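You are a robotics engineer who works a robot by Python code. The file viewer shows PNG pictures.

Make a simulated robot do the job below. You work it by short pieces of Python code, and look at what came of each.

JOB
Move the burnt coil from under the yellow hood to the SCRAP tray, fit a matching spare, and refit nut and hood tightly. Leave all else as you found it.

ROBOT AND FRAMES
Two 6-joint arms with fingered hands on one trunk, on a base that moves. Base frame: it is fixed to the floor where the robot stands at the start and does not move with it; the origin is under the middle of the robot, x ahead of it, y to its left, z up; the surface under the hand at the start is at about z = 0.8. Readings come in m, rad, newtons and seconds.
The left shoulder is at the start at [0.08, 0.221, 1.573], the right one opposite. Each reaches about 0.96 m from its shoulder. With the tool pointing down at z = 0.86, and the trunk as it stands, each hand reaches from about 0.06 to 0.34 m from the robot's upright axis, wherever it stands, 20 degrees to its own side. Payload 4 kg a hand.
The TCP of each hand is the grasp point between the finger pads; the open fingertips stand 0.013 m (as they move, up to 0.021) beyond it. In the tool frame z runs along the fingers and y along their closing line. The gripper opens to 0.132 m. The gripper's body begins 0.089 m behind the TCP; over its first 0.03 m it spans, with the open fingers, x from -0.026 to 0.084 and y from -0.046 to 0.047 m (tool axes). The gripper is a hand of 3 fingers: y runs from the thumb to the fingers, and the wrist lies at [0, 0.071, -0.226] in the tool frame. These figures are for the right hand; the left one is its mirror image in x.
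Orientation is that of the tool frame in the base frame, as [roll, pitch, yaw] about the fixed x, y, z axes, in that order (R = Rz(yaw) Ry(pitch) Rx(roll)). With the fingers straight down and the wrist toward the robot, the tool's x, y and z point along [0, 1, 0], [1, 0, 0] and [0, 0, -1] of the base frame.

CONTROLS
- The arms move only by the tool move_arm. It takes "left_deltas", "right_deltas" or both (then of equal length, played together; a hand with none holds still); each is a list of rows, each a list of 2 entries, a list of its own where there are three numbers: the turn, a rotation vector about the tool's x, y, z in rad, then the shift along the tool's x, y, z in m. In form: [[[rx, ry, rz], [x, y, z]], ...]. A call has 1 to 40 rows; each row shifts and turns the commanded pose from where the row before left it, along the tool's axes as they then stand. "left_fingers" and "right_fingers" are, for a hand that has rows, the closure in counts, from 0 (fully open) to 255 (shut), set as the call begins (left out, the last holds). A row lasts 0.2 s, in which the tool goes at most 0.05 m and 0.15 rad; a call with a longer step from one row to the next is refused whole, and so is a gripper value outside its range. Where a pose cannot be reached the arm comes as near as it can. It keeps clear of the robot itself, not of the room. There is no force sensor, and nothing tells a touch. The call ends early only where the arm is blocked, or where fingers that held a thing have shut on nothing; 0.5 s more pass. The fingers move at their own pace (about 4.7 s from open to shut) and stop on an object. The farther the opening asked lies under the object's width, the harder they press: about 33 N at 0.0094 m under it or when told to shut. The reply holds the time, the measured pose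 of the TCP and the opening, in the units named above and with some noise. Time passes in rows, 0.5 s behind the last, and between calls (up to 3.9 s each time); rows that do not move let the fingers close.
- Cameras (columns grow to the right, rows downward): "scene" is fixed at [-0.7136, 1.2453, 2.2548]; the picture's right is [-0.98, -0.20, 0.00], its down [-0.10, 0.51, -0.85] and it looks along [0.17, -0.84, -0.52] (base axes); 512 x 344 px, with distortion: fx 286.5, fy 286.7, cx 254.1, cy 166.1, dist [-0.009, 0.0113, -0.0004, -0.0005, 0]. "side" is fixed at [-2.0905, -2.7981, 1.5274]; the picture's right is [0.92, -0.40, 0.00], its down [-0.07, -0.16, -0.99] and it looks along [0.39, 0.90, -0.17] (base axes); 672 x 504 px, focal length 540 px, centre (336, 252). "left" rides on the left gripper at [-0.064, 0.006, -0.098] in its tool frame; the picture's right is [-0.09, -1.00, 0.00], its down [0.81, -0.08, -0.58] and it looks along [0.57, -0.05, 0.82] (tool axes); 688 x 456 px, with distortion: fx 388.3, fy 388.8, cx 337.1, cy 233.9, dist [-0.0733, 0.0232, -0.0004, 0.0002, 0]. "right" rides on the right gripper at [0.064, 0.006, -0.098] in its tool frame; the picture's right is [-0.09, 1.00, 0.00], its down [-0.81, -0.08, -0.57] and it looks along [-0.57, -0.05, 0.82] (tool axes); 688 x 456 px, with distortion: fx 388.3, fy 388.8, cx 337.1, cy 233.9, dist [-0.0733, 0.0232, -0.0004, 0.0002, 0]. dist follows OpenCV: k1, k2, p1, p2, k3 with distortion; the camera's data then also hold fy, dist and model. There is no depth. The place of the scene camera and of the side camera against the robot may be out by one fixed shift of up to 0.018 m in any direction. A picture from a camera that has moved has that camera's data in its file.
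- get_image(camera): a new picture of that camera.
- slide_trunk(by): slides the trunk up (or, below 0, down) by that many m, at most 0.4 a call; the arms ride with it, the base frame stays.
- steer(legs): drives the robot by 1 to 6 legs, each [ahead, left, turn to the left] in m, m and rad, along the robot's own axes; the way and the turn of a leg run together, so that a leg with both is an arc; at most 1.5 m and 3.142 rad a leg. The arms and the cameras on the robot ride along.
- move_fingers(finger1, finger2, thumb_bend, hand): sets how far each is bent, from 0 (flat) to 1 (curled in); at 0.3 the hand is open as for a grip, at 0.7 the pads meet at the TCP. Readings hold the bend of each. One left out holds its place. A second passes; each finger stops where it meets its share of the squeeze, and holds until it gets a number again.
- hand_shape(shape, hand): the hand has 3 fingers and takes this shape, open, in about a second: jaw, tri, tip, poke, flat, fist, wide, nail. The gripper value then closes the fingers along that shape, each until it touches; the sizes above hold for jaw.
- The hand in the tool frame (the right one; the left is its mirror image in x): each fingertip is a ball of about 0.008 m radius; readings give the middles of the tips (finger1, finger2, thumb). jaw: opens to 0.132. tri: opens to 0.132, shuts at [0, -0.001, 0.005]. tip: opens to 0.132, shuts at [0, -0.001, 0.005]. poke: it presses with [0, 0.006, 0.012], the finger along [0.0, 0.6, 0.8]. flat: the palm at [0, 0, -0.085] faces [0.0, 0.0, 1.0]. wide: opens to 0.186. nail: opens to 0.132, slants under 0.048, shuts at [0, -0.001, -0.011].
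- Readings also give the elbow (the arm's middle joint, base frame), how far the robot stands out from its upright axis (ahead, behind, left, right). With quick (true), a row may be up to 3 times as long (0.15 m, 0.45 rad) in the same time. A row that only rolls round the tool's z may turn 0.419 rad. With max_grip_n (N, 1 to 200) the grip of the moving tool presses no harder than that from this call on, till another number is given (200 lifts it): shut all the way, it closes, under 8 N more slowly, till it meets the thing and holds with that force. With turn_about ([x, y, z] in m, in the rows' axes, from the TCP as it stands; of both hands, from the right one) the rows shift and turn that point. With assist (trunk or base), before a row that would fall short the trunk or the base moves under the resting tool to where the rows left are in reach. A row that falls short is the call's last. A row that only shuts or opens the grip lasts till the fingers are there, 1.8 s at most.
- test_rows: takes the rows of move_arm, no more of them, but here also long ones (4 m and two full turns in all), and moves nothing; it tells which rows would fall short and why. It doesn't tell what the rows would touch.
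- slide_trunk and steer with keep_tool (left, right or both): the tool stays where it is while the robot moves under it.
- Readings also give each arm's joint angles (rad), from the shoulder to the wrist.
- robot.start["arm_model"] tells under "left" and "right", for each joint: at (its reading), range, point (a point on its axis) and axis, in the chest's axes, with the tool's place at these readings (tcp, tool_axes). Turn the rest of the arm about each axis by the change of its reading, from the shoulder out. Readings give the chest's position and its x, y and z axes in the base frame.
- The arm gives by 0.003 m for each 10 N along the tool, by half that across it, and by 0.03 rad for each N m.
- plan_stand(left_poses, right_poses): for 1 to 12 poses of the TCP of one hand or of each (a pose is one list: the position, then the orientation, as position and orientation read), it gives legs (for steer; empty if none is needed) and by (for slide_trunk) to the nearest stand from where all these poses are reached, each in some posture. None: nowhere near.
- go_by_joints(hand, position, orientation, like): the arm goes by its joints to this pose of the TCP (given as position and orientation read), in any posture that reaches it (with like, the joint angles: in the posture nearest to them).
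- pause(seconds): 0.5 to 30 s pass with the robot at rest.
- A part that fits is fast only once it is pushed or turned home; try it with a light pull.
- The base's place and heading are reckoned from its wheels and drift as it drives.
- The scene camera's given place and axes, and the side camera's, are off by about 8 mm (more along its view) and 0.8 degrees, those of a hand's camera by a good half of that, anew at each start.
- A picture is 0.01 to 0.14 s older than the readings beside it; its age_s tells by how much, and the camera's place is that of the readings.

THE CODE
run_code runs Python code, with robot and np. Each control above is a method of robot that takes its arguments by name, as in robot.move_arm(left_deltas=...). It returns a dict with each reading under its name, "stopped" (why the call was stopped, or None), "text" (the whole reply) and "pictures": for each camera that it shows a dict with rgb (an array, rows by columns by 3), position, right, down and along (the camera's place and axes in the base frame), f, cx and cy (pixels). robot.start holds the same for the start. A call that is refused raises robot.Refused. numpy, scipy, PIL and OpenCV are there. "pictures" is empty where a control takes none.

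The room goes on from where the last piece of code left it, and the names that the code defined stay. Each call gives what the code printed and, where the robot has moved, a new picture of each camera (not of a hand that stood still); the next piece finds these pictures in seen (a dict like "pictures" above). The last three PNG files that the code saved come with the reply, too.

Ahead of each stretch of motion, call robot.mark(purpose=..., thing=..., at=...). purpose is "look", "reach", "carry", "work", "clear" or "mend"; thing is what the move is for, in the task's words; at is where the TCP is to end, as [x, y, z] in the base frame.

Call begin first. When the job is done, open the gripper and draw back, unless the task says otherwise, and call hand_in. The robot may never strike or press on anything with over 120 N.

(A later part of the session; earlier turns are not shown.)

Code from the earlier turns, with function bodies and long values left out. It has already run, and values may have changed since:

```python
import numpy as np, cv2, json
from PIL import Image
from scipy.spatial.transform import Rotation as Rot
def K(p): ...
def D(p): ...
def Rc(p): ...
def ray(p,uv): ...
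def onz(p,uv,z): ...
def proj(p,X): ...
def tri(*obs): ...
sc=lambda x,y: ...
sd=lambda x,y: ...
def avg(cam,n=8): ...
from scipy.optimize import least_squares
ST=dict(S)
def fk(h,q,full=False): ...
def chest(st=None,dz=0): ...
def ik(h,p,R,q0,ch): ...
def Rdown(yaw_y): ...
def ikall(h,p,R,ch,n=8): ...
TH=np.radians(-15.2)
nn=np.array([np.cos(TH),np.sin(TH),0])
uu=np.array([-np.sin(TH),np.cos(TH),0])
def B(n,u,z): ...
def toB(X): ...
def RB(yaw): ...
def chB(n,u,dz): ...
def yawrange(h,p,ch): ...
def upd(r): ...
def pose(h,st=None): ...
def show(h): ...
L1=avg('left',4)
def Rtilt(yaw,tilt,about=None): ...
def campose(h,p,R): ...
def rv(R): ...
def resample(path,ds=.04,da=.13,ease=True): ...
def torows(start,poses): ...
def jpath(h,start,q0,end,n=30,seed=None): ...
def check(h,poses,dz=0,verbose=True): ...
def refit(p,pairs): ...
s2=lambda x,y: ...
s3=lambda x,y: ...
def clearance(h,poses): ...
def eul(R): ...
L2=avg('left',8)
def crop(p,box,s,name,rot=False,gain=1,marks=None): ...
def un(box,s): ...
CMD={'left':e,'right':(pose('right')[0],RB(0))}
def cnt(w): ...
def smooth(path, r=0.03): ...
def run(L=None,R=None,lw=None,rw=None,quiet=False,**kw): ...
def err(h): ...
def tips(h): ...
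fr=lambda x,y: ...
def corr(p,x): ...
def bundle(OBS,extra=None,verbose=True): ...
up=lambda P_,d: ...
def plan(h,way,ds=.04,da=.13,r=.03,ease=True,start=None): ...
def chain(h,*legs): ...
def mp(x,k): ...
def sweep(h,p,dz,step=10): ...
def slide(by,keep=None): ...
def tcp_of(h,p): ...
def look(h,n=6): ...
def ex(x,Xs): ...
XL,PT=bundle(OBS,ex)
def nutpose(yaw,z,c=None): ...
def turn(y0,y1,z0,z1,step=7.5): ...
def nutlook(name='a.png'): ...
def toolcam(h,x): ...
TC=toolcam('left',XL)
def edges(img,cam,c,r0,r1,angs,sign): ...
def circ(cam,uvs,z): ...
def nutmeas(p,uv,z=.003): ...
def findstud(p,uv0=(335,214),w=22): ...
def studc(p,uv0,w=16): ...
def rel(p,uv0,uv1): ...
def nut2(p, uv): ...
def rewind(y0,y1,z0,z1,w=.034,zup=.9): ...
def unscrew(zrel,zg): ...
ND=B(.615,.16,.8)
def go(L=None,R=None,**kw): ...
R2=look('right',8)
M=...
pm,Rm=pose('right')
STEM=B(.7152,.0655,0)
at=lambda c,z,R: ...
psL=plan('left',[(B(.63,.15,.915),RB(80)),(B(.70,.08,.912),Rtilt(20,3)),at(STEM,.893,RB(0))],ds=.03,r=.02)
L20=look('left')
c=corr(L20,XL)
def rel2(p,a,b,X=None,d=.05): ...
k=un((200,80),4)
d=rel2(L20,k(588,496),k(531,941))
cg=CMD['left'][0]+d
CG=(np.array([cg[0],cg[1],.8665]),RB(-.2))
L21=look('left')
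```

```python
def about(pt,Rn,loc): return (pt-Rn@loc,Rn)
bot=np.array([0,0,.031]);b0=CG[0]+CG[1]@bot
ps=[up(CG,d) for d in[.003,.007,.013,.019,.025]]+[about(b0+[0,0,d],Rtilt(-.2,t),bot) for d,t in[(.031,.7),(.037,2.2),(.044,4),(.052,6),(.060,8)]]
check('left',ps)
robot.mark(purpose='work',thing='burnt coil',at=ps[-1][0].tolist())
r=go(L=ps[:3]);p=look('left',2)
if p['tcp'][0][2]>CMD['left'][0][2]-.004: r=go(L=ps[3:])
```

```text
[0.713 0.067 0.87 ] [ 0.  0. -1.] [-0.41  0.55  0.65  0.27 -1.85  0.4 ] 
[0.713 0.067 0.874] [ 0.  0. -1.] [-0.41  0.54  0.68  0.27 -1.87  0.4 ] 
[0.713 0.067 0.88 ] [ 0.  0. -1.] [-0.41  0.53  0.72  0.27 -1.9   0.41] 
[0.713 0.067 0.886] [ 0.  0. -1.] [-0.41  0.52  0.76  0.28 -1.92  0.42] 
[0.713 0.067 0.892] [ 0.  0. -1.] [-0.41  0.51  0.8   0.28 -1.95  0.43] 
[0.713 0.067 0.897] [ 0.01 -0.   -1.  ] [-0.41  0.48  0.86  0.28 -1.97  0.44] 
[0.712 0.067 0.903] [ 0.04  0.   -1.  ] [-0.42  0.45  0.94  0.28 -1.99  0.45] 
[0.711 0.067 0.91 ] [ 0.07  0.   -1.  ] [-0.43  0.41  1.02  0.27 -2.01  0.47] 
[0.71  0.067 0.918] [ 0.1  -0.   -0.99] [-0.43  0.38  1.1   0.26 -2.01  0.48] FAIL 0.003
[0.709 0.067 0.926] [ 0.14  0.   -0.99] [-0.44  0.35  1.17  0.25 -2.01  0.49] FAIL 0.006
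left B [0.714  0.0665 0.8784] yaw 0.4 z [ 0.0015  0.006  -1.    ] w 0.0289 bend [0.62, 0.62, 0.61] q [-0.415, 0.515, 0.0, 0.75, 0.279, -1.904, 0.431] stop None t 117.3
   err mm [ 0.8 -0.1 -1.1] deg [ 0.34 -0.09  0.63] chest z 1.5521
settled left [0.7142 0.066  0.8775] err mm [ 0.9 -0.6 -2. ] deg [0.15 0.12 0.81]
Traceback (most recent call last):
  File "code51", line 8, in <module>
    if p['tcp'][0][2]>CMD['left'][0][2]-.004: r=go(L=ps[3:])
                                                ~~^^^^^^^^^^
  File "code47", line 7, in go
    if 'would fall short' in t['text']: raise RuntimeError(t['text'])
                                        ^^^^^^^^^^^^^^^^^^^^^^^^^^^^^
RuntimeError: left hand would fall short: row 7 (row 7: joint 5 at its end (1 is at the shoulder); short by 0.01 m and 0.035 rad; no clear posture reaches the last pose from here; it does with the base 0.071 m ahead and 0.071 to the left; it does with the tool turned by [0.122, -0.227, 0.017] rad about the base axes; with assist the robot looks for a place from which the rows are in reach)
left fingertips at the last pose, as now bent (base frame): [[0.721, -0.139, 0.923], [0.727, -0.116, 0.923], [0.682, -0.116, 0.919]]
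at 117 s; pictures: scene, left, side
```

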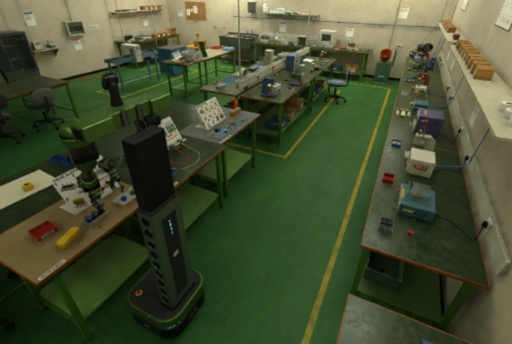

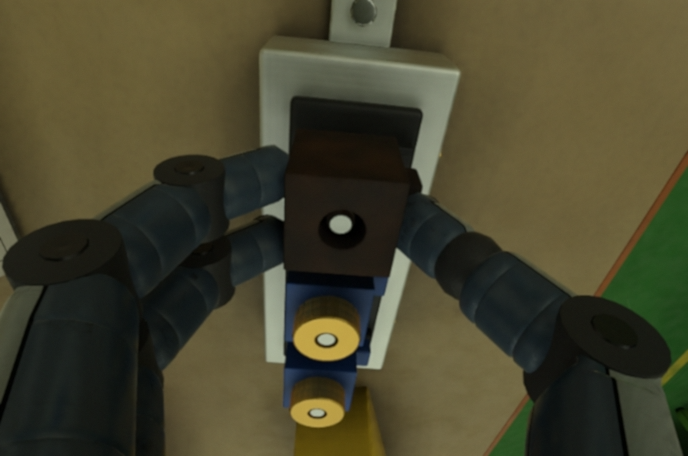

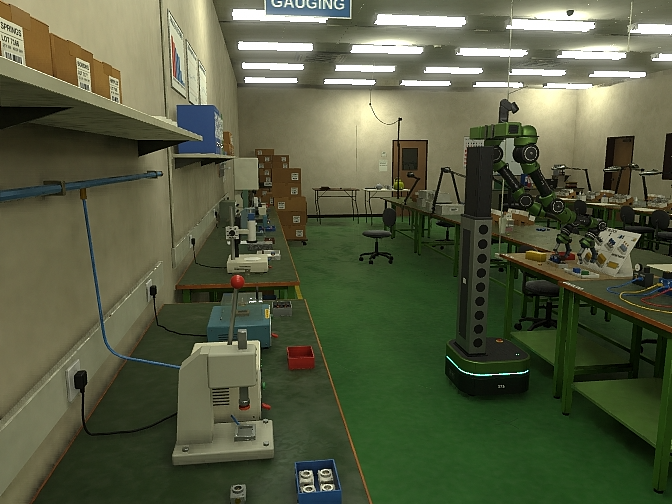

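```python
k7=un((130,55),7)
def square(c,uvs,side=.032):
    z=c['position'][2]+.1*np.sign(c['along'][2]);Q=np.array([onz(c,uv,z) for uv in uvs]);L=np.linalg.norm(Q-np.roll(Q,1,0),axis=1)
    Q=c['position']+(Q-c['position'])*side/L.mean();return Q,L/L.mean()
uvR2=[k7(93,329),k7(684,237),k7(829,803),k7(298,873)]
Q,l_=square(R2,uvR2);Qb=toB(Q);v=Qb[1]+Qb[2]-Qb[0]-Qb[3];print(Qb,Qb.mean(0),l_,np.degrees(np.arctan2(v[1],v[0])))
k=un((200,100),4);Q,l_=square(TC,[k(343,297),k(838,336),k(757,712),k(337,684)]);print('burnt in tool',Q.mean(0),l_)
SCR=toB([onz(corr(L1,XL),uv,.84) for uv in [(250,120),(383,139),(358,250),(245,236)]]);print(SCR,SCR.mean(0))
for a,b in [((383,139),(555,163)),((250,120),(538,226)),((378,124),(534,135))]:
    X,e_=tri((corr(L1,XL),a),(corr(L2,XL),b));print(toB(X),e_)
psL=[(CG[0]+[0,0,d],RB(y)) for d,y in[(.018,1),(.024,6),(.031,13),(.038,21),(.046,29),(.055,37),(.064,45),(.072,53)]]
psL+=plan('left',[(B(.75,.17,.955),Rtilt(95,2)),(B(.83,.32,.96),RB(140))],start=psL[-1]);check('left',psL,verbose=False)
psR=[CMD['right']]*9+plan('right',[(B(.7035,-.134,.866),Rtilt(5.3,3.5))],ds=.012);check('right',psR,verbose=False)
for dz in[-.06,-.08,-.1]:print(dz,ikall('left',B(.9,.365,.836),RB(150),chest(dz=dz),3))
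```

```text
[[ 0.6893 -0.1174  0.8358]
 [ 0.7211 -0.1139  0.8358]
 [ 0.7242 -0.1458  0.8358]
 [ 0.6924 -0.1492  0.8358]] [ 0.7068 -0.1316  0.8358] [0.9995 0.9985 1.0032 0.9988] 6.217718805109239
burnt in tool [ 0.0011 -0.0004 -0.003 ] [1.0073 0.9903 1.0065 0.9959]
[[0.9633 0.3039 0.84  ]
 [0.847  0.3119 0.84  ]
 [0.855  0.4362 0.84  ]
 [0.9737 0.4274 0.84  ]] [0.9097 0.3698 0.84  ]
[0.8475 0.3108 0.8439] [array([0. , 0.5]), array([-0.4,  0.1])]
[0.9638 0.3049 0.8373] [array([0. , 0.1]), array([-0. ,  0.1])]
[0.8482 0.3103 0.803 ] [array([ 0. , -1.1]), array([ 1.1, -0.1])]
-0.06 [array([ 0.2168,  0.6071,  0.    ,  0.64  ,  0.6442, -0.8033,  2.0525])]
-0.08 [array([ 0.2168,  0.5651,  0.    ,  0.7762,  0.5953, -0.88  ,  2.1259])]
-0.1 [array([ 0.2168,  0.5381,  0.    ,  0.8829,  0.5616, -0.9467,  2.1809])]
at 117 s; pictures: none, as the robot has not moved
```

```python
psL=psL[:8];psL+=plan('left',[(B(.75,.17,.955),Rtilt(95,2)),(B(.875,.35,.955),RB(150))],start=psL[-1]);check('left',psL,verbose=False)
psR=[CMD['right']]*11+plan('right',[(B(.705,-.134,.866),Rtilt(5.8,3.5))],ds=.01)
robot.mark(purpose='carry',thing='burnt coil',at=B(.908,.368,.836).tolist())
r=go(L=psL,R=psR,rw=.052)
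R3=look('right',8)
crop(R3,(170,90,530,300),3.5,'a.png',gain=2,marks=proj(R3,R3['tips']));print(ST['right_fingertips'])
crop(L20,(170,90,530,300),3.5,'b.png',gain=2,marks=proj(corr(L20,XL),L20['tips']))
```

```text
left B [0.8755 0.3536 0.9557] yaw 150.4 z [ 0.0005  0.002  -1.    ] w 0.0289 bend [0.62, 0.62, 0.61] q [0.202, 0.412, 0.0, 1.147, 0.508, -1.051, 2.281] stop None t 122.8
   err mm [0.5 3.6 0.7] deg [ 0.12 -0.03  0.38] chest z 1.5519
right B [ 0.7059 -0.1329  0.8659] yaw 5.7 z [ 0.061  -0.0009 -0.9981] w 0.0512 bend [0.55, 0.55, 0.55] q [-0.072, 0.278, 0.0, 1.093, -0.024, -2.004, -0.031] stop None t 122.8
   err mm [ 0.9  1.1 -0.1] deg [-0.05  0.01 -0.09] chest z 1.5519
settled right [ 0.7073 -0.1329  0.8662] err mm [2.3 1.1 0.2] deg [ 0.2   0.11 -0.15]
[[0.0115, 0.0352, 0.0044], [-0.0121, 0.0344, 0.0052], [-0.0003, -0.0347, 0.0045]]
at 123 s; pictures: scene, right, left, side, a.png, b.png
```

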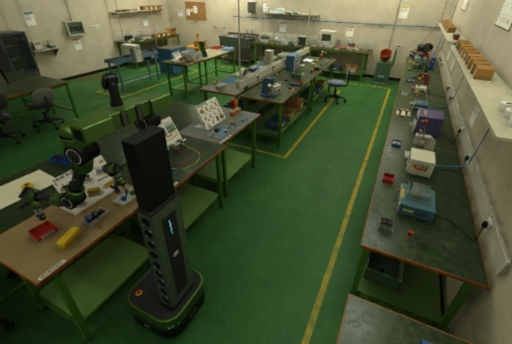

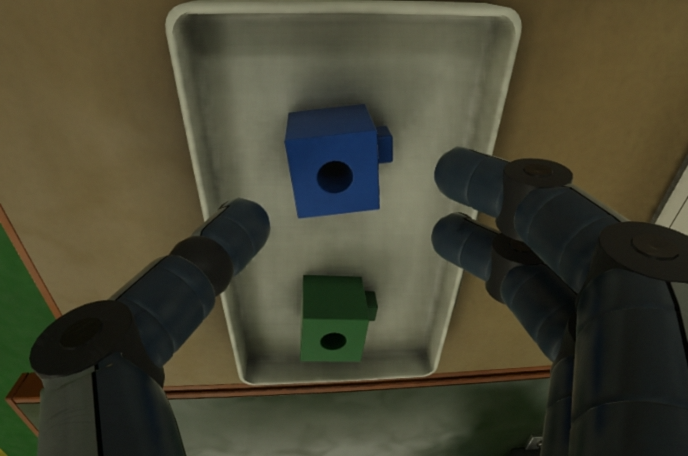

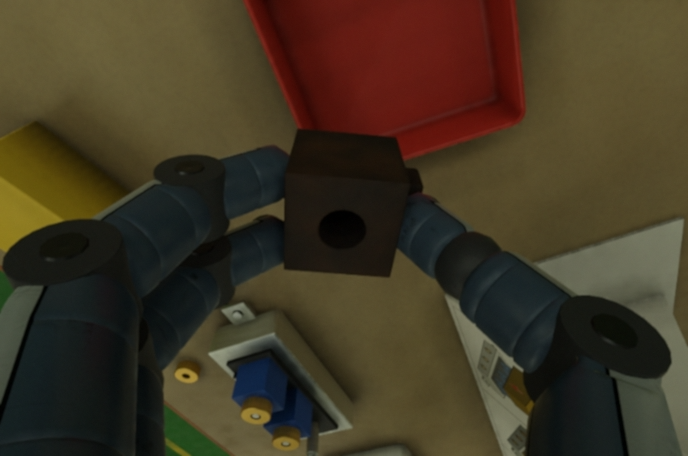

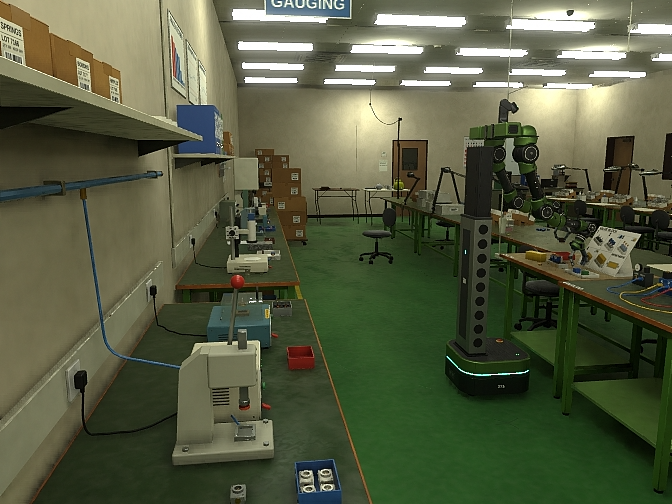

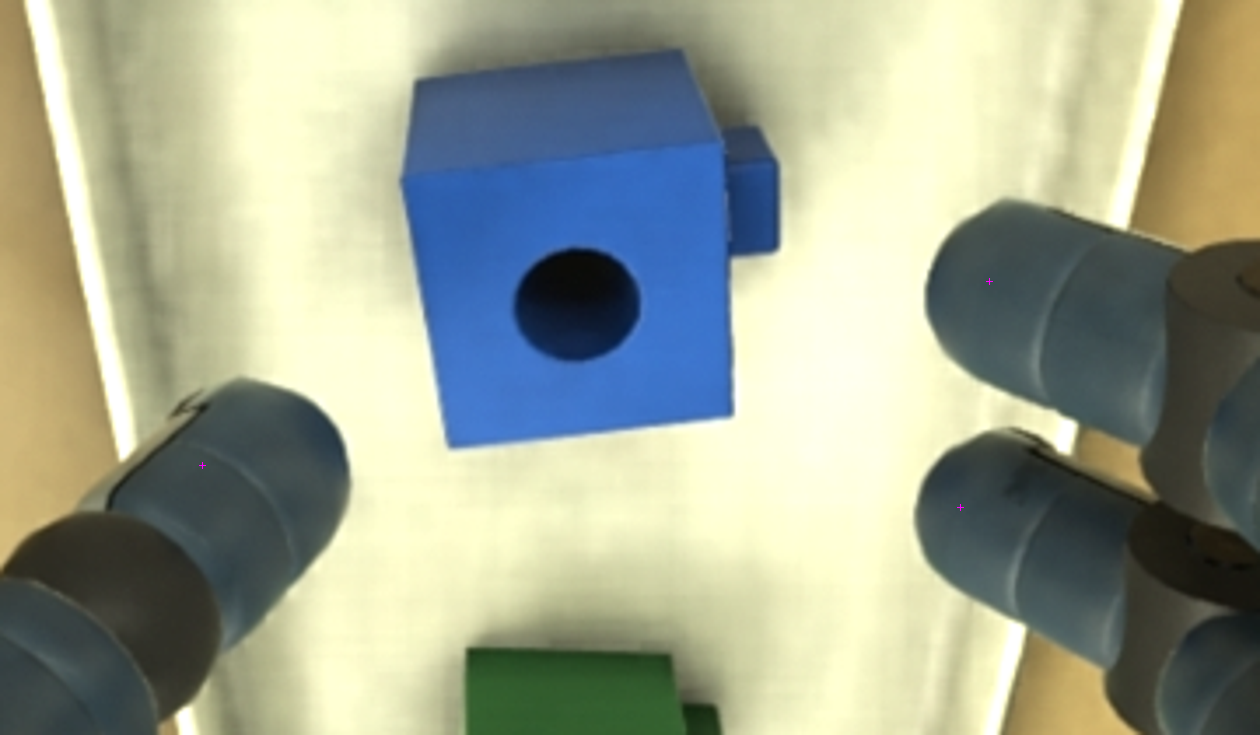

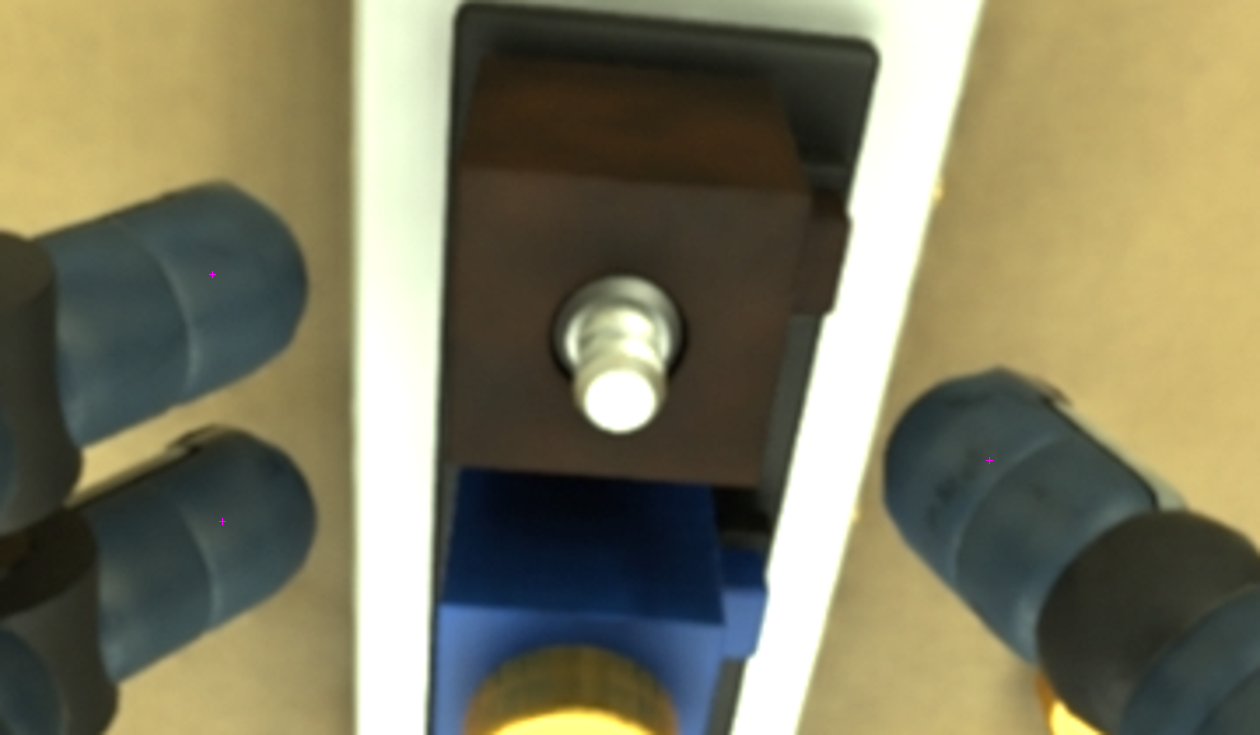

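```python
k8=un((170,90),3.5)
tipR=np.array([[.012,.0345,.005],[-.012,.0345,.005],[0,-.035,.004]]);tipRuv=np.array([k8(1022,290),k8(1003,516),k8(252,470)])
uvR3=[k8(400,178),k8(724,141),k8(734,416),k8(448,449)];uvR3b=[k8(415,79),k8(682,47)]
sq=np.array([[-1,1,0],[1,1,0],[1,-1,0],[-1,-1,0],[-1,1,-2],[1,1,-2]])*.016
def cube(c,yaw,hh=.016): return c+(sq*[1,1,hh/.016])@Rot.from_euler('z',TH+yaw).as_matrix().T
def fR(x):
    o=[x[:3]/.008,x[3:6]/[.003,.003,.005],((proj(toolcam('right',x),tipR)-tipRuv)/2).ravel()]
    C=cube(x[6:9],x[9],x[10])
    o.append(((proj(corr(R3,x),C)-np.array(uvR3+uvR3b))/.4).ravel())
    o.append(((proj(corr(R2,x),C+x[11:14])-np.array(uvR2+[k7(292,180),k7(788,108)]))/.4).ravel());o.append(x[11:14]/.0015)
    return np.concatenate(o)
rr=least_squares(fR,np.r_[np.zeros(6),B(.704,-.134,.835),.1,.016,0,0,0],x_scale=.001);XR=rr.x[:6];print(rr.x,rr.fun.round(1));print(toB(rr.x[6:9]),np.degrees(rr.x[9]),'rel',toB(rr.x[6:9]-R3['tcp'][0]))
TCR=toolcam('right',XR)
```

```text
[ 0.0047  0.0018 -0.0012 -0.0047 -0.0002 -0.0023  0.6451 -0.3115  0.8368  0.1038  0.016  -0.0015  0.0023 -0.0002] [ 0.6  0.2 -0.2 -1.6 -0.1 -0.5  0.2 -0.4 -0.4 -0.1 -0.1  0.5  0.2 -0.1 -1.1 -0.5  0.   0.4  1.   0.4 -0.7 -0.4  0.5  0.1 -0.4 -0.6 -0.3  1.4  0.2  0.   0.2
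 -0.8 -0.6  0.2  1.2 -0.3 -1.   1.5 -0.2]
[ 0.7042 -0.1315  0.8368] 5.949791680271511 rel [-0.0031  0.0014 -0.0293]
at 123 s; pictures: none, as the robot has not moved
```

```python
SG=(B(.7028,-.132,.8338),RB(6.05))
robot.mark(purpose='reach',thing='matching spare',at=SG[0].tolist())
r=go(R=plan('right',[SG],ds=.012))
r=run(R=[SG],rw=0,max_grip_n=16)
R4=look('right',8);print(ST['right_fingertips'])
crop(R4,(210,100,490,320),4.5,'a.png',gain=2)
```

```text
right B [ 0.7058 -0.1325  0.8322] yaw 6.0 z [ 0.0019 -0.0028 -1.    ] w 0.0512 bend [0.55, 0.55, 0.55] q [-0.077, 0.379, 0.0, 0.829, -0.024, -1.899, -0.031] stop None t 124.0
   err mm [ 3.  -0.5 -1.6] deg [-0.16 -0.11 -0.01] chest z 1.5519
right B [ 0.7057 -0.1323  0.832 ] yaw 6.0 z [ 0.0019 -0.0028 -1.    ] w 0.0289 bend [0.62, 0.62, 0.61] q [-0.077, 0.377, 0.0, 0.829, -0.024, -1.897, -0.031] stop None t 125.8
   err mm [ 2.9 -0.3 -1.8] deg [-0.16 -0.11 -0.01] chest z 1.5519
settled right [ 0.7052 -0.1312  0.8327] err mm [ 2.4  0.8 -1.1] deg [-0.12 -0.03  0.12]
[[0.0121, 0.0222, 0.0047], [-0.0116, 0.0219, 0.0046], [0.0004, -0.022, 0.0022]]
at 126 s; pictures: scene, right, side, a.png
```

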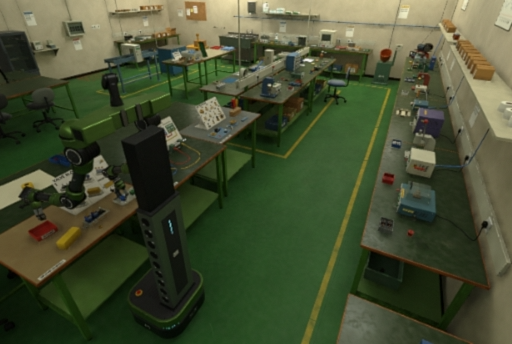

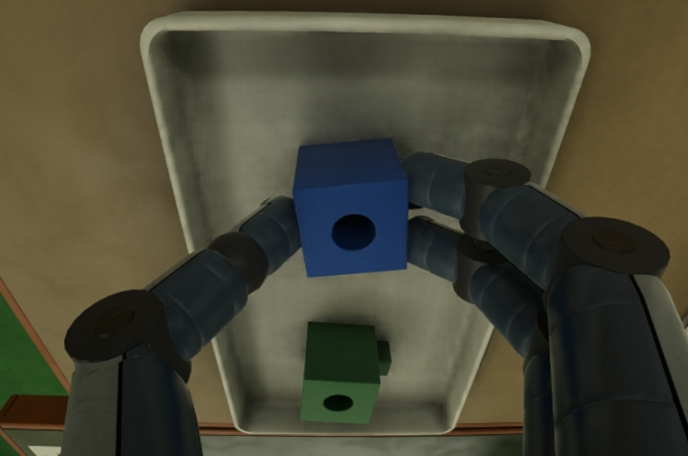

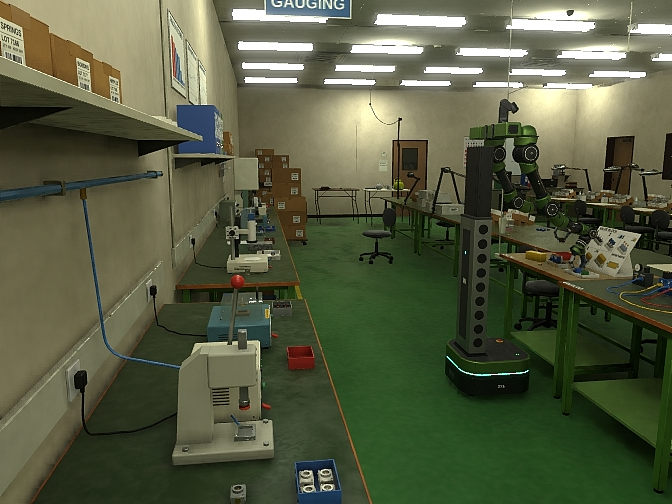

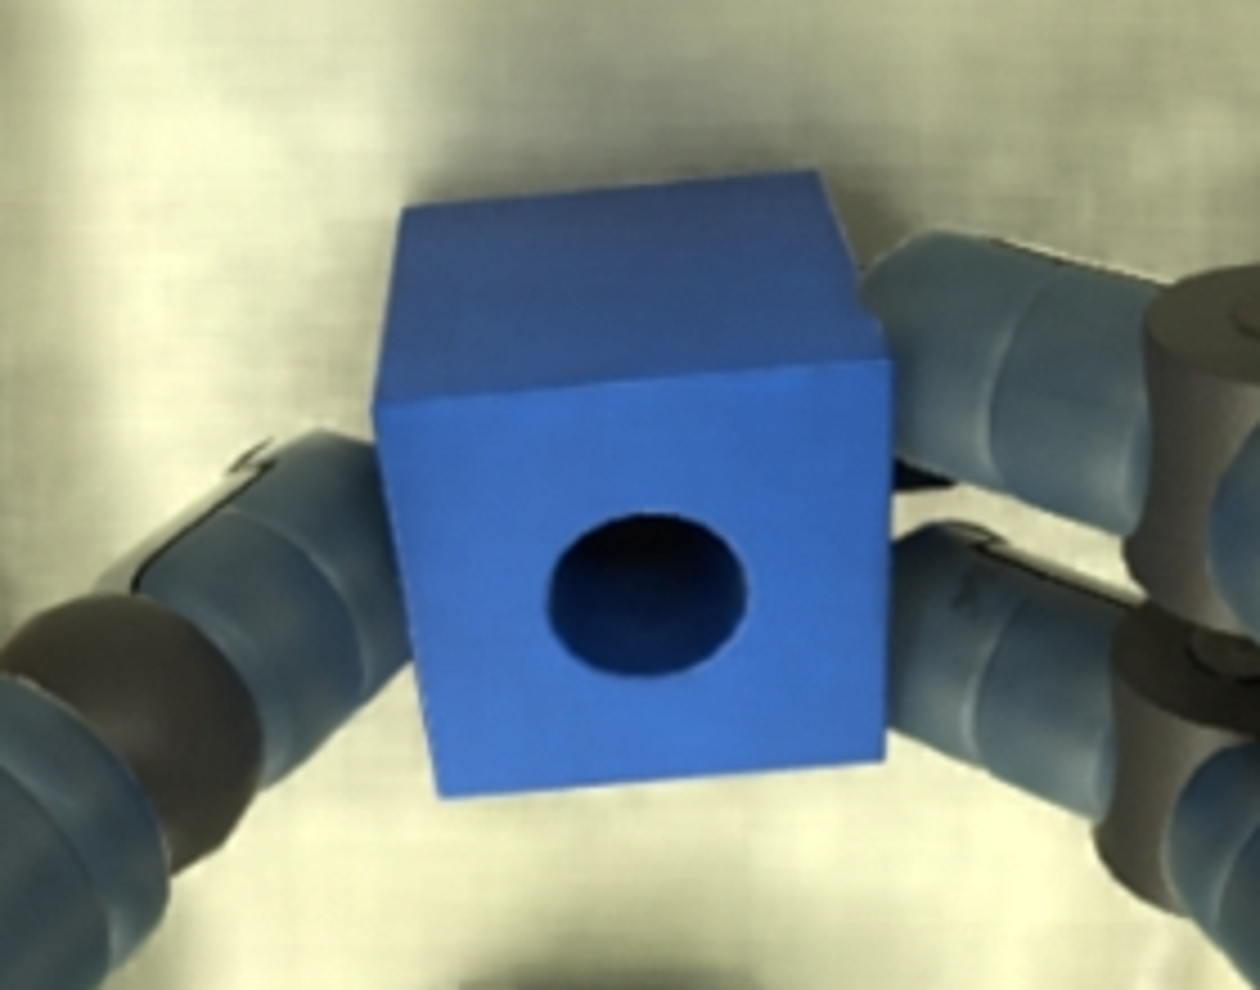

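```python
psR=plan('right',[(SG[0]+[0,0,.022],Rtilt(12,1)),(B(.707,-.12,.905),Rtilt(65,3)),(B(.712,-.04,.98),RB(130)),(B(.7135,.0655,1.02),RB(180))],ds=.025,r=.01)
check('right',psR,verbose=False);print(len(psR))
robot.mark(purpose='carry',thing='matching spare',at=B(.715,.0655,.96).tolist())
r=go(R=psR)
SD_=(B(.908,.368,.8345),RB(160))
robot.mark(purpose='carry',thing='burnt coil',at=SD_[0].tolist())
slide(-.06)
psL=chain('left',([up(SD_,.05),up(SD_,.008)],dict(ds=.02,r=.015)),([SD_],dict(ds=.004,ease=False)));check('left',psL,verbose=False)
r=go(L=psL)
```

```text
25
right B [0.7144 0.0663 1.0191] yaw -179.8 z [ 0.0066 -0.002  -1.    ] w 0.0288 bend [0.62, 0.62, 0.61] q [-0.578, 0.096, 0.0, 1.766, -0.379, -1.26, -2.566] stop None t 131.3
   err mm [ 0.9  0.8 -0.9] deg [-0.11 -0.38  0.18] chest z 1.5519
trunk 1.5519 1.4931 None
   err mm [ 0.6  3.8 -1.1] deg [ 0.12 -0.03  0.27] chest z 1.4931
   err mm [ 1.6 -0.3 -0.7] deg [ 0.   -0.38  0.18] chest z 1.4931
left B [0.9094 0.3701 0.8309] yaw 160.5 z [-0.0001  0.0011 -1.    ] w 0.0285 bend [0.62, 0.62, 0.61] q [0.202, 0.602, 0.0, 0.644, 0.543, -0.693, 2.278] stop None t 135.4
   err mm [ 1.4  2.1 -3.6] deg [0.06 0.   0.52] chest z 1.4931
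at 135 s; pictures: scene, right, left, side
```

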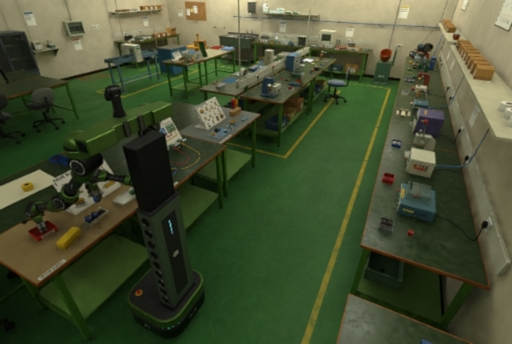

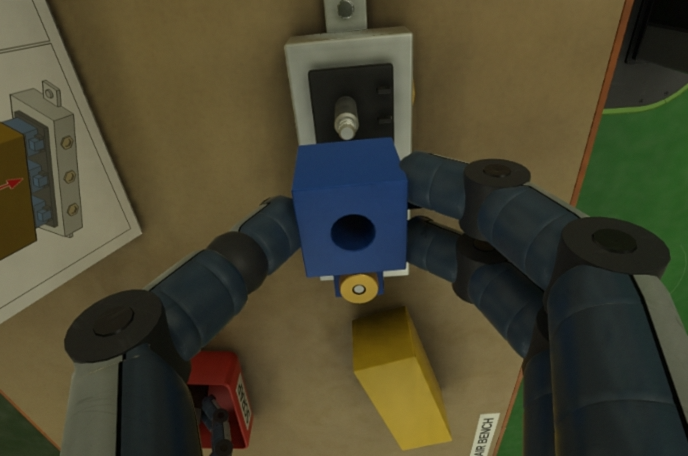

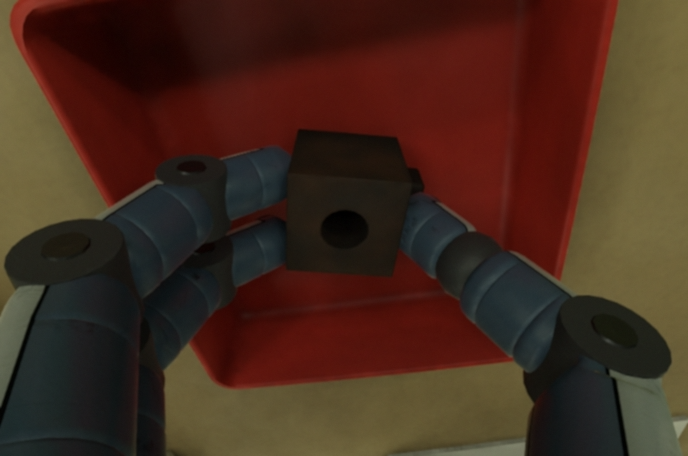

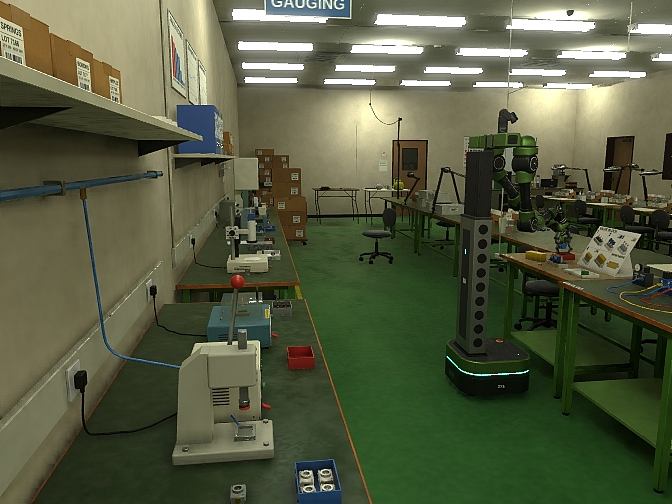

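```python
robot.mark(purpose='clear',thing='burnt coil',at=B(.82,.32,.9).tolist())
r=run(L=[SD_]*3,lw=.038)
r=go(L=plan('left',[up(SD_,.055),(B(.82,.32,.9),RB(145))],ds=.03,r=.02))
R5=look('right',10)
crop(R5,(270,15,430,160),7,'a.png',gain=2);crop(R5,(210,100,490,320),4.5,'b.png',gain=2)
```

```text
left B [0.9095 0.3698 0.831 ] yaw 160.5 z [-0.0001  0.0011 -1.    ] w 0.0382 bend [0.59, 0.59, 0.58] q [0.202, 0.602, 0.0, 0.644, 0.543, -0.693, 2.278] stop None t 136.7
   err mm [ 1.5  1.8 -3.5] deg [0.06 0.   0.52] chest z 1.4931
left B [0.8209 0.3235 0.897 ] yaw 145.5 z [-0.0038 -0.001  -1.    ] w 0.0382 bend [0.59, 0.59, 0.58] q [0.173, 0.25, 0.0, 1.391, 0.511, -1.155, 2.278] stop None t 139.2
   err mm [ 0.9  3.5 -3. ] deg [-0.06  0.22  0.46] chest z 1.4931
settled right [0.7142 0.0663 0.9593] err mm [ 0.7  0.8 -0.7] deg [-0.26 -0.59  0.14]
at 139 s; pictures: scene, left, side, a.png, b.png
```

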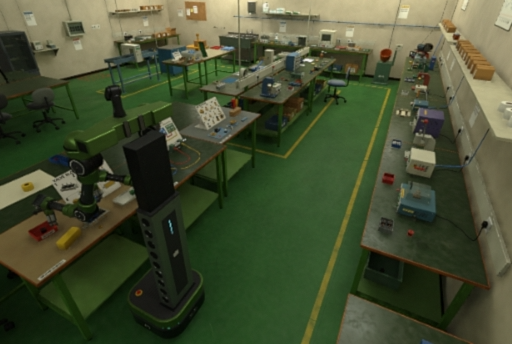

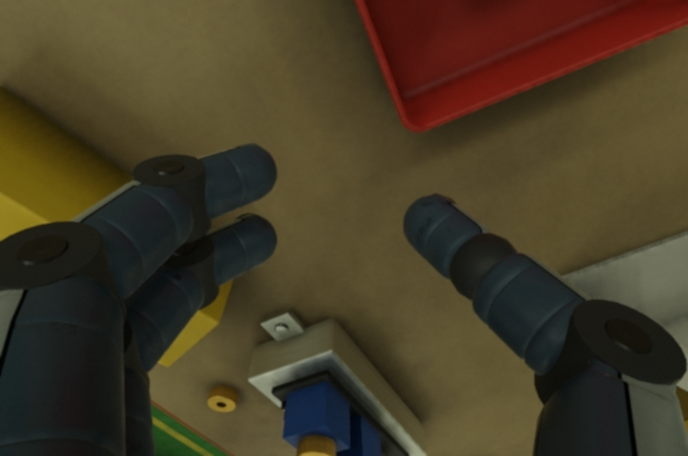

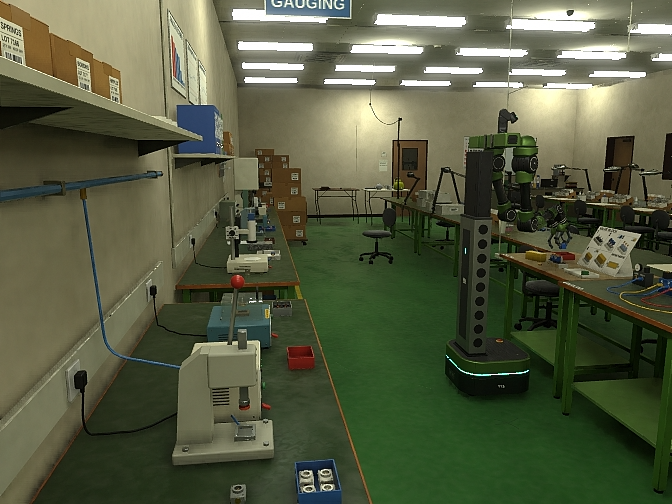

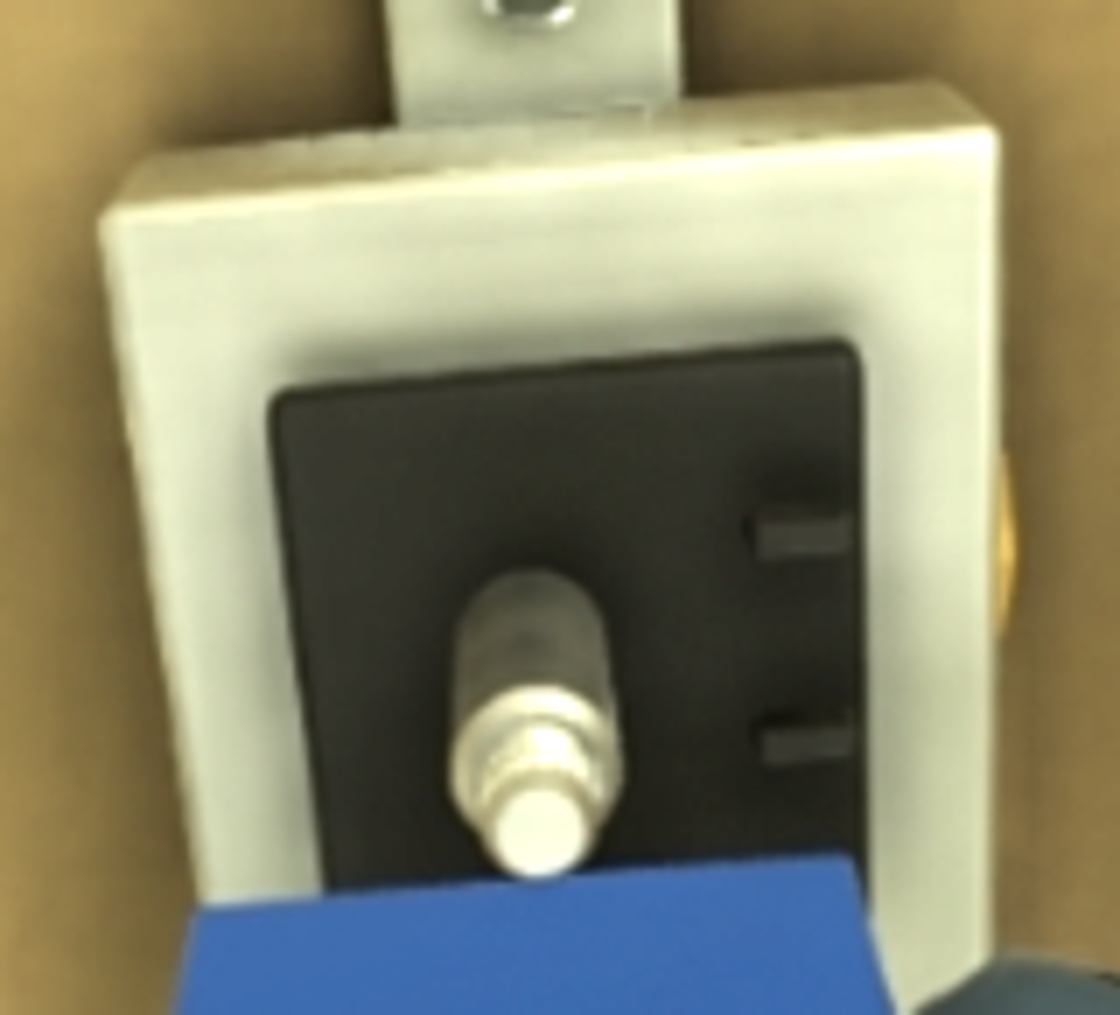

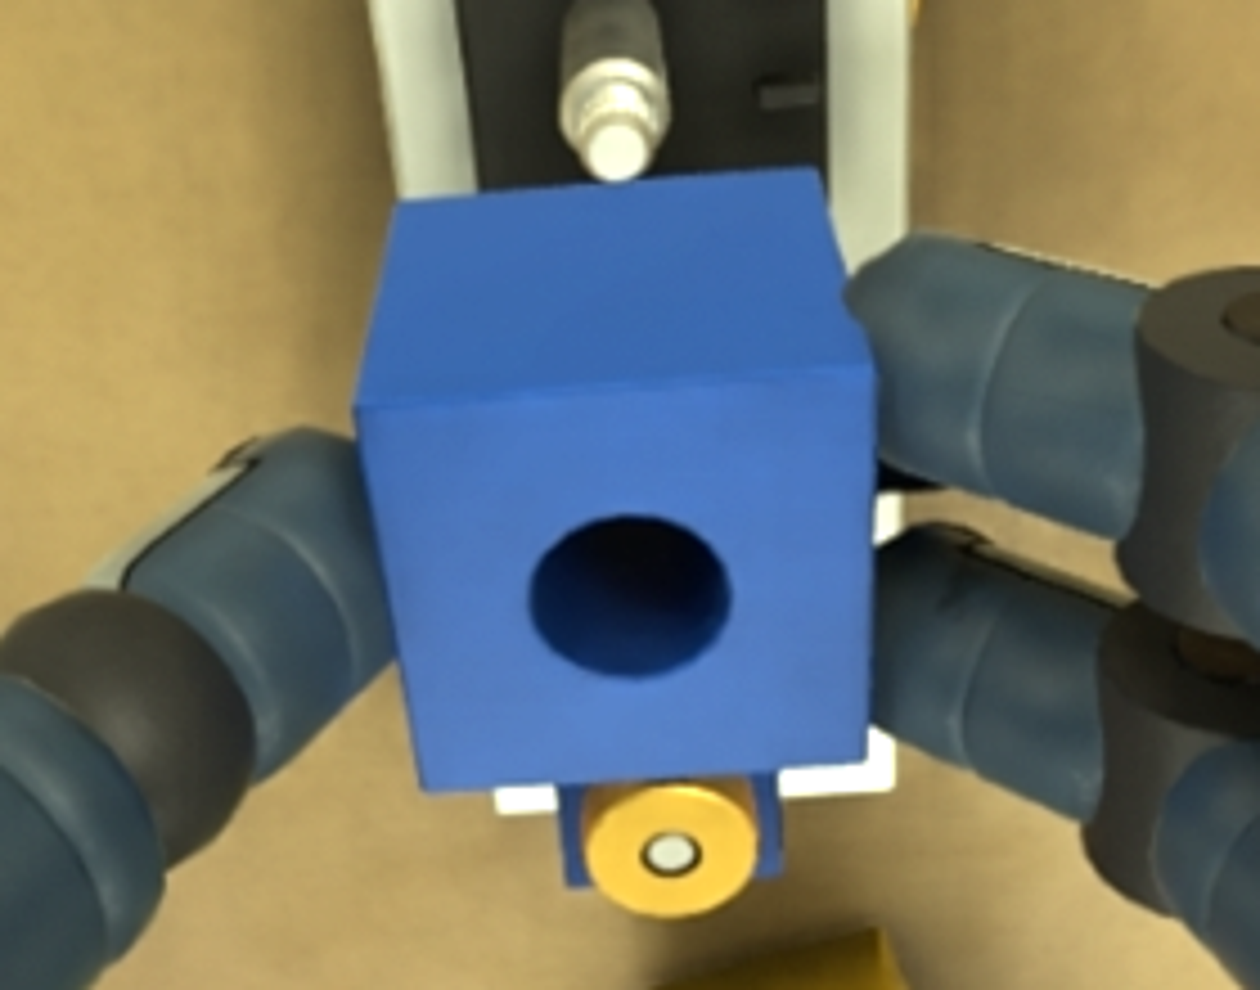

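```python
ka=un((270,15),7);kb=un((210,100),4.5)
CM=np.array([[1,-1,0],[1,1,0],[-1,1,0],[-1,-1,0],[1,-1,2],[1,1,2]])*.016
def fitpose(cam,M,uv,t0,R0=np.eye(3),w=None):
    f=lambda x:np.r_[(proj(cam,x[:3]+M@(Rot.from_rotvec(x[3:]).as_matrix()@R0).T)-np.array(uv)).ravel(),x[3:]*(w or 0)]
    r_=least_squares(f,np.r_[t0,0,0,0],x_scale=.001);print('t',r_.x[:3],'rot deg',np.degrees(r_.x[3:]).round(2),'res',r_.fun[:-3].round(1));return r_.x[:3],Rot.from_rotvec(r_.x[3:]).as_matrix()@R0
print('on tray');fitpose(TCR,CM,[kb(372,408),kb(892,357),kb(886,762),kb(439,800),kb(403,207),kb(820,168)],[0,0,-.003])
print('now');ct,cR=fitpose(TCR,CM,[kb(353,410),kb(876,366),kb(867,761),kb(421,795),kb(397,202),kb(815,165)],[0,0,-.003])
cb=ct+cR@[0,0,.032];print('bottom centre',cb)
BM=np.array([B(0,0,0),B(0,.1,0),B(-.039,-.035,-.048),B(.031,-.035,-.048),B(-.039,.135,-.048),B(.031,.135,-.048)])
c=corr(R5,XR)
bt,bR=fitpose(c,BM,[ka(541,831),kb(671,853),ka(1000,127),ka(97,212),kb(897,791),kb(495,815)],B(.715,.0655,.878))
print(toB(bt),np.degrees(toB(rv(bR))));tp,tR=R5['tcp'];print('stud - coil bottom',toB(bt-(tp+tR@cb)))
print('ribs',toB([onz(c,ka(*uv),bt[2]-.039)-bt for uv in[(803,556),(808,727)]]))
print('stem dia',np.linalg.norm(onz(c,ka(449,770),bt[2]-.014)-onz(c,ka(624,765),bt[2]-.014)),'bore',np.linalg.norm(onz(TCR,kb(528,598),ct[2])-onz(TCR,kb(733,592),ct[2])))
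```

```text
on tray
t [-0.0002  0.0008 -0.0047] rot deg [ 1.   -0.1   0.01] res [-0.3 -0.4  0.1  0.4  0.1 -0.   0.3 -0.1 -0.2  0.1 -0.1  0. ]
now
t [-0.0004 -0.0004 -0.0045] rot deg [-0.19  1.08  0.22] res [ 0.  -0.5 -0.3  0.3  0.3  0.6  0.7 -0.3 -0.4 -0.4 -0.3  0.2]
bottom centre [ 0.0002 -0.0003  0.0275]
t [ 0.7068 -0.1227  0.8799] rot deg [-0.19 -0.07  0.09] res [-0.2  0.2  0.1 -1.2  0.8  0.  -0.5  0.2  0.3  0.1 -0.4  0.7]
[0.7142 0.0669 0.8799] [-0.1669 -0.1223  0.0899]
stud - coil bottom [-0.0005  0.0009 -0.0518]
ribs [[-0.0219 -0.0066 -0.039 ]
 [-0.022   0.0073 -0.039 ]]
stem dia 0.012730012899189283 bore 0.013597120402769626
at 139 s; pictures: none, as the robot has not moved
```

```python
p0,R0=CMD['right'];b0=p0+R0@cb+B(-.0005,.0009,0)
Rn=Rot.from_rotvec(np.radians(.7*nn+.3*uu)).as_matrix()@R0
ins=lambda d:about(b0-[0,0,d],Rn,cb)
robot.mark(purpose='carry',thing='matching spare',at=ins(.096)[0].tolist())
r=go(R=[ins(d) for d in[.006,.018,.03,.04,.046,.05,.054,.058,.061,.064,.067,.070,.074]])
p=look('right',3)
```

```text
right B [0.7145 0.0658 0.883 ] yaw -179.8 z [ 0.0026  0.008  -1.    ] w 0.0282 bend [0.62, 0.62, 0.61] q [-0.572, 0.082, 0.0, 1.566, -0.401, -1.061, -2.48] stop None t 142.3
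   err mm [ 1.4 -0.2 -3. ] deg [-0.24 -0.45  0.23] chest z 1.4931
settled right [0.7152 0.0665 0.8847] err mm [ 2.1  0.5 -1.3] deg [-0.36 -0.58  0.11]
at 142 s; pictures: scene, right, side
```

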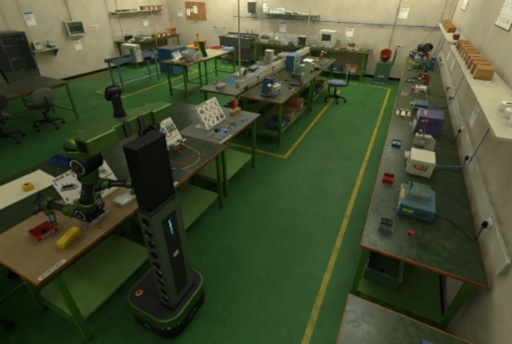

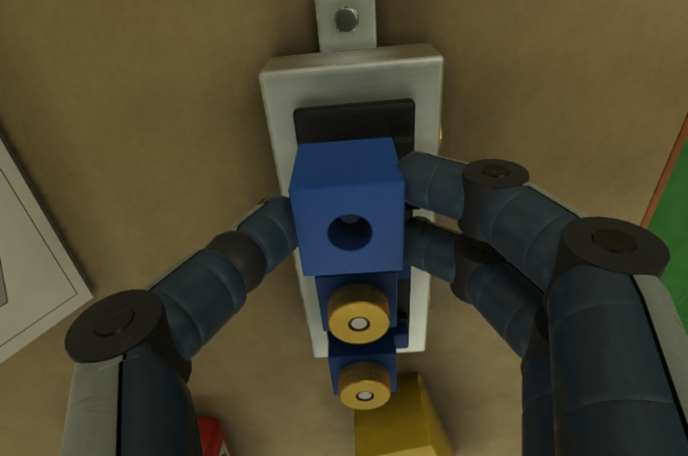

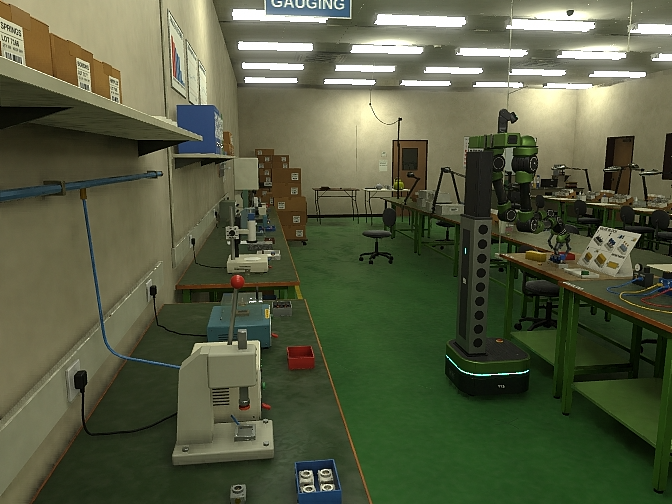

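```python
robot.mark(purpose='work',thing='matching spare',at=ins(.097)[0].tolist())
r=go(R=[ins(d) for d in[.078,.083,.087,.090,.093,.096,.098,.100]])
R6=look('right',8);print(ST['right_fingertips'])
crop(R6,(230,90,470,456),3,'a.png',gain=2);crop(R6,(210,100,490,320),4.5,'b.png',gain=2)
```

```text
right B [0.7154 0.066  0.8623] yaw -179.8 z [ 0.0056  0.012  -0.9999] w 0.0283 bend [0.62, 0.62, 0.62] q [-0.572, 0.087, 0.0, 1.497, -0.415, -1.0, -2.45] stop None t 144.0
   err mm [ 2.3 -0.1  2.3] deg [-0.01 -0.62  0.17] chest z 1.4926
settled right [0.714  0.0671 0.8629] err mm [0.8 1.  2.9] deg [-0.16 -0.74  0.13]
[[0.013, 0.0207, 0.0039], [-0.0117, 0.0207, 0.0051], [0.0, -0.0215, 0.0049]]
at 144 s; pictures: scene, right, side, a.png, b.png
```

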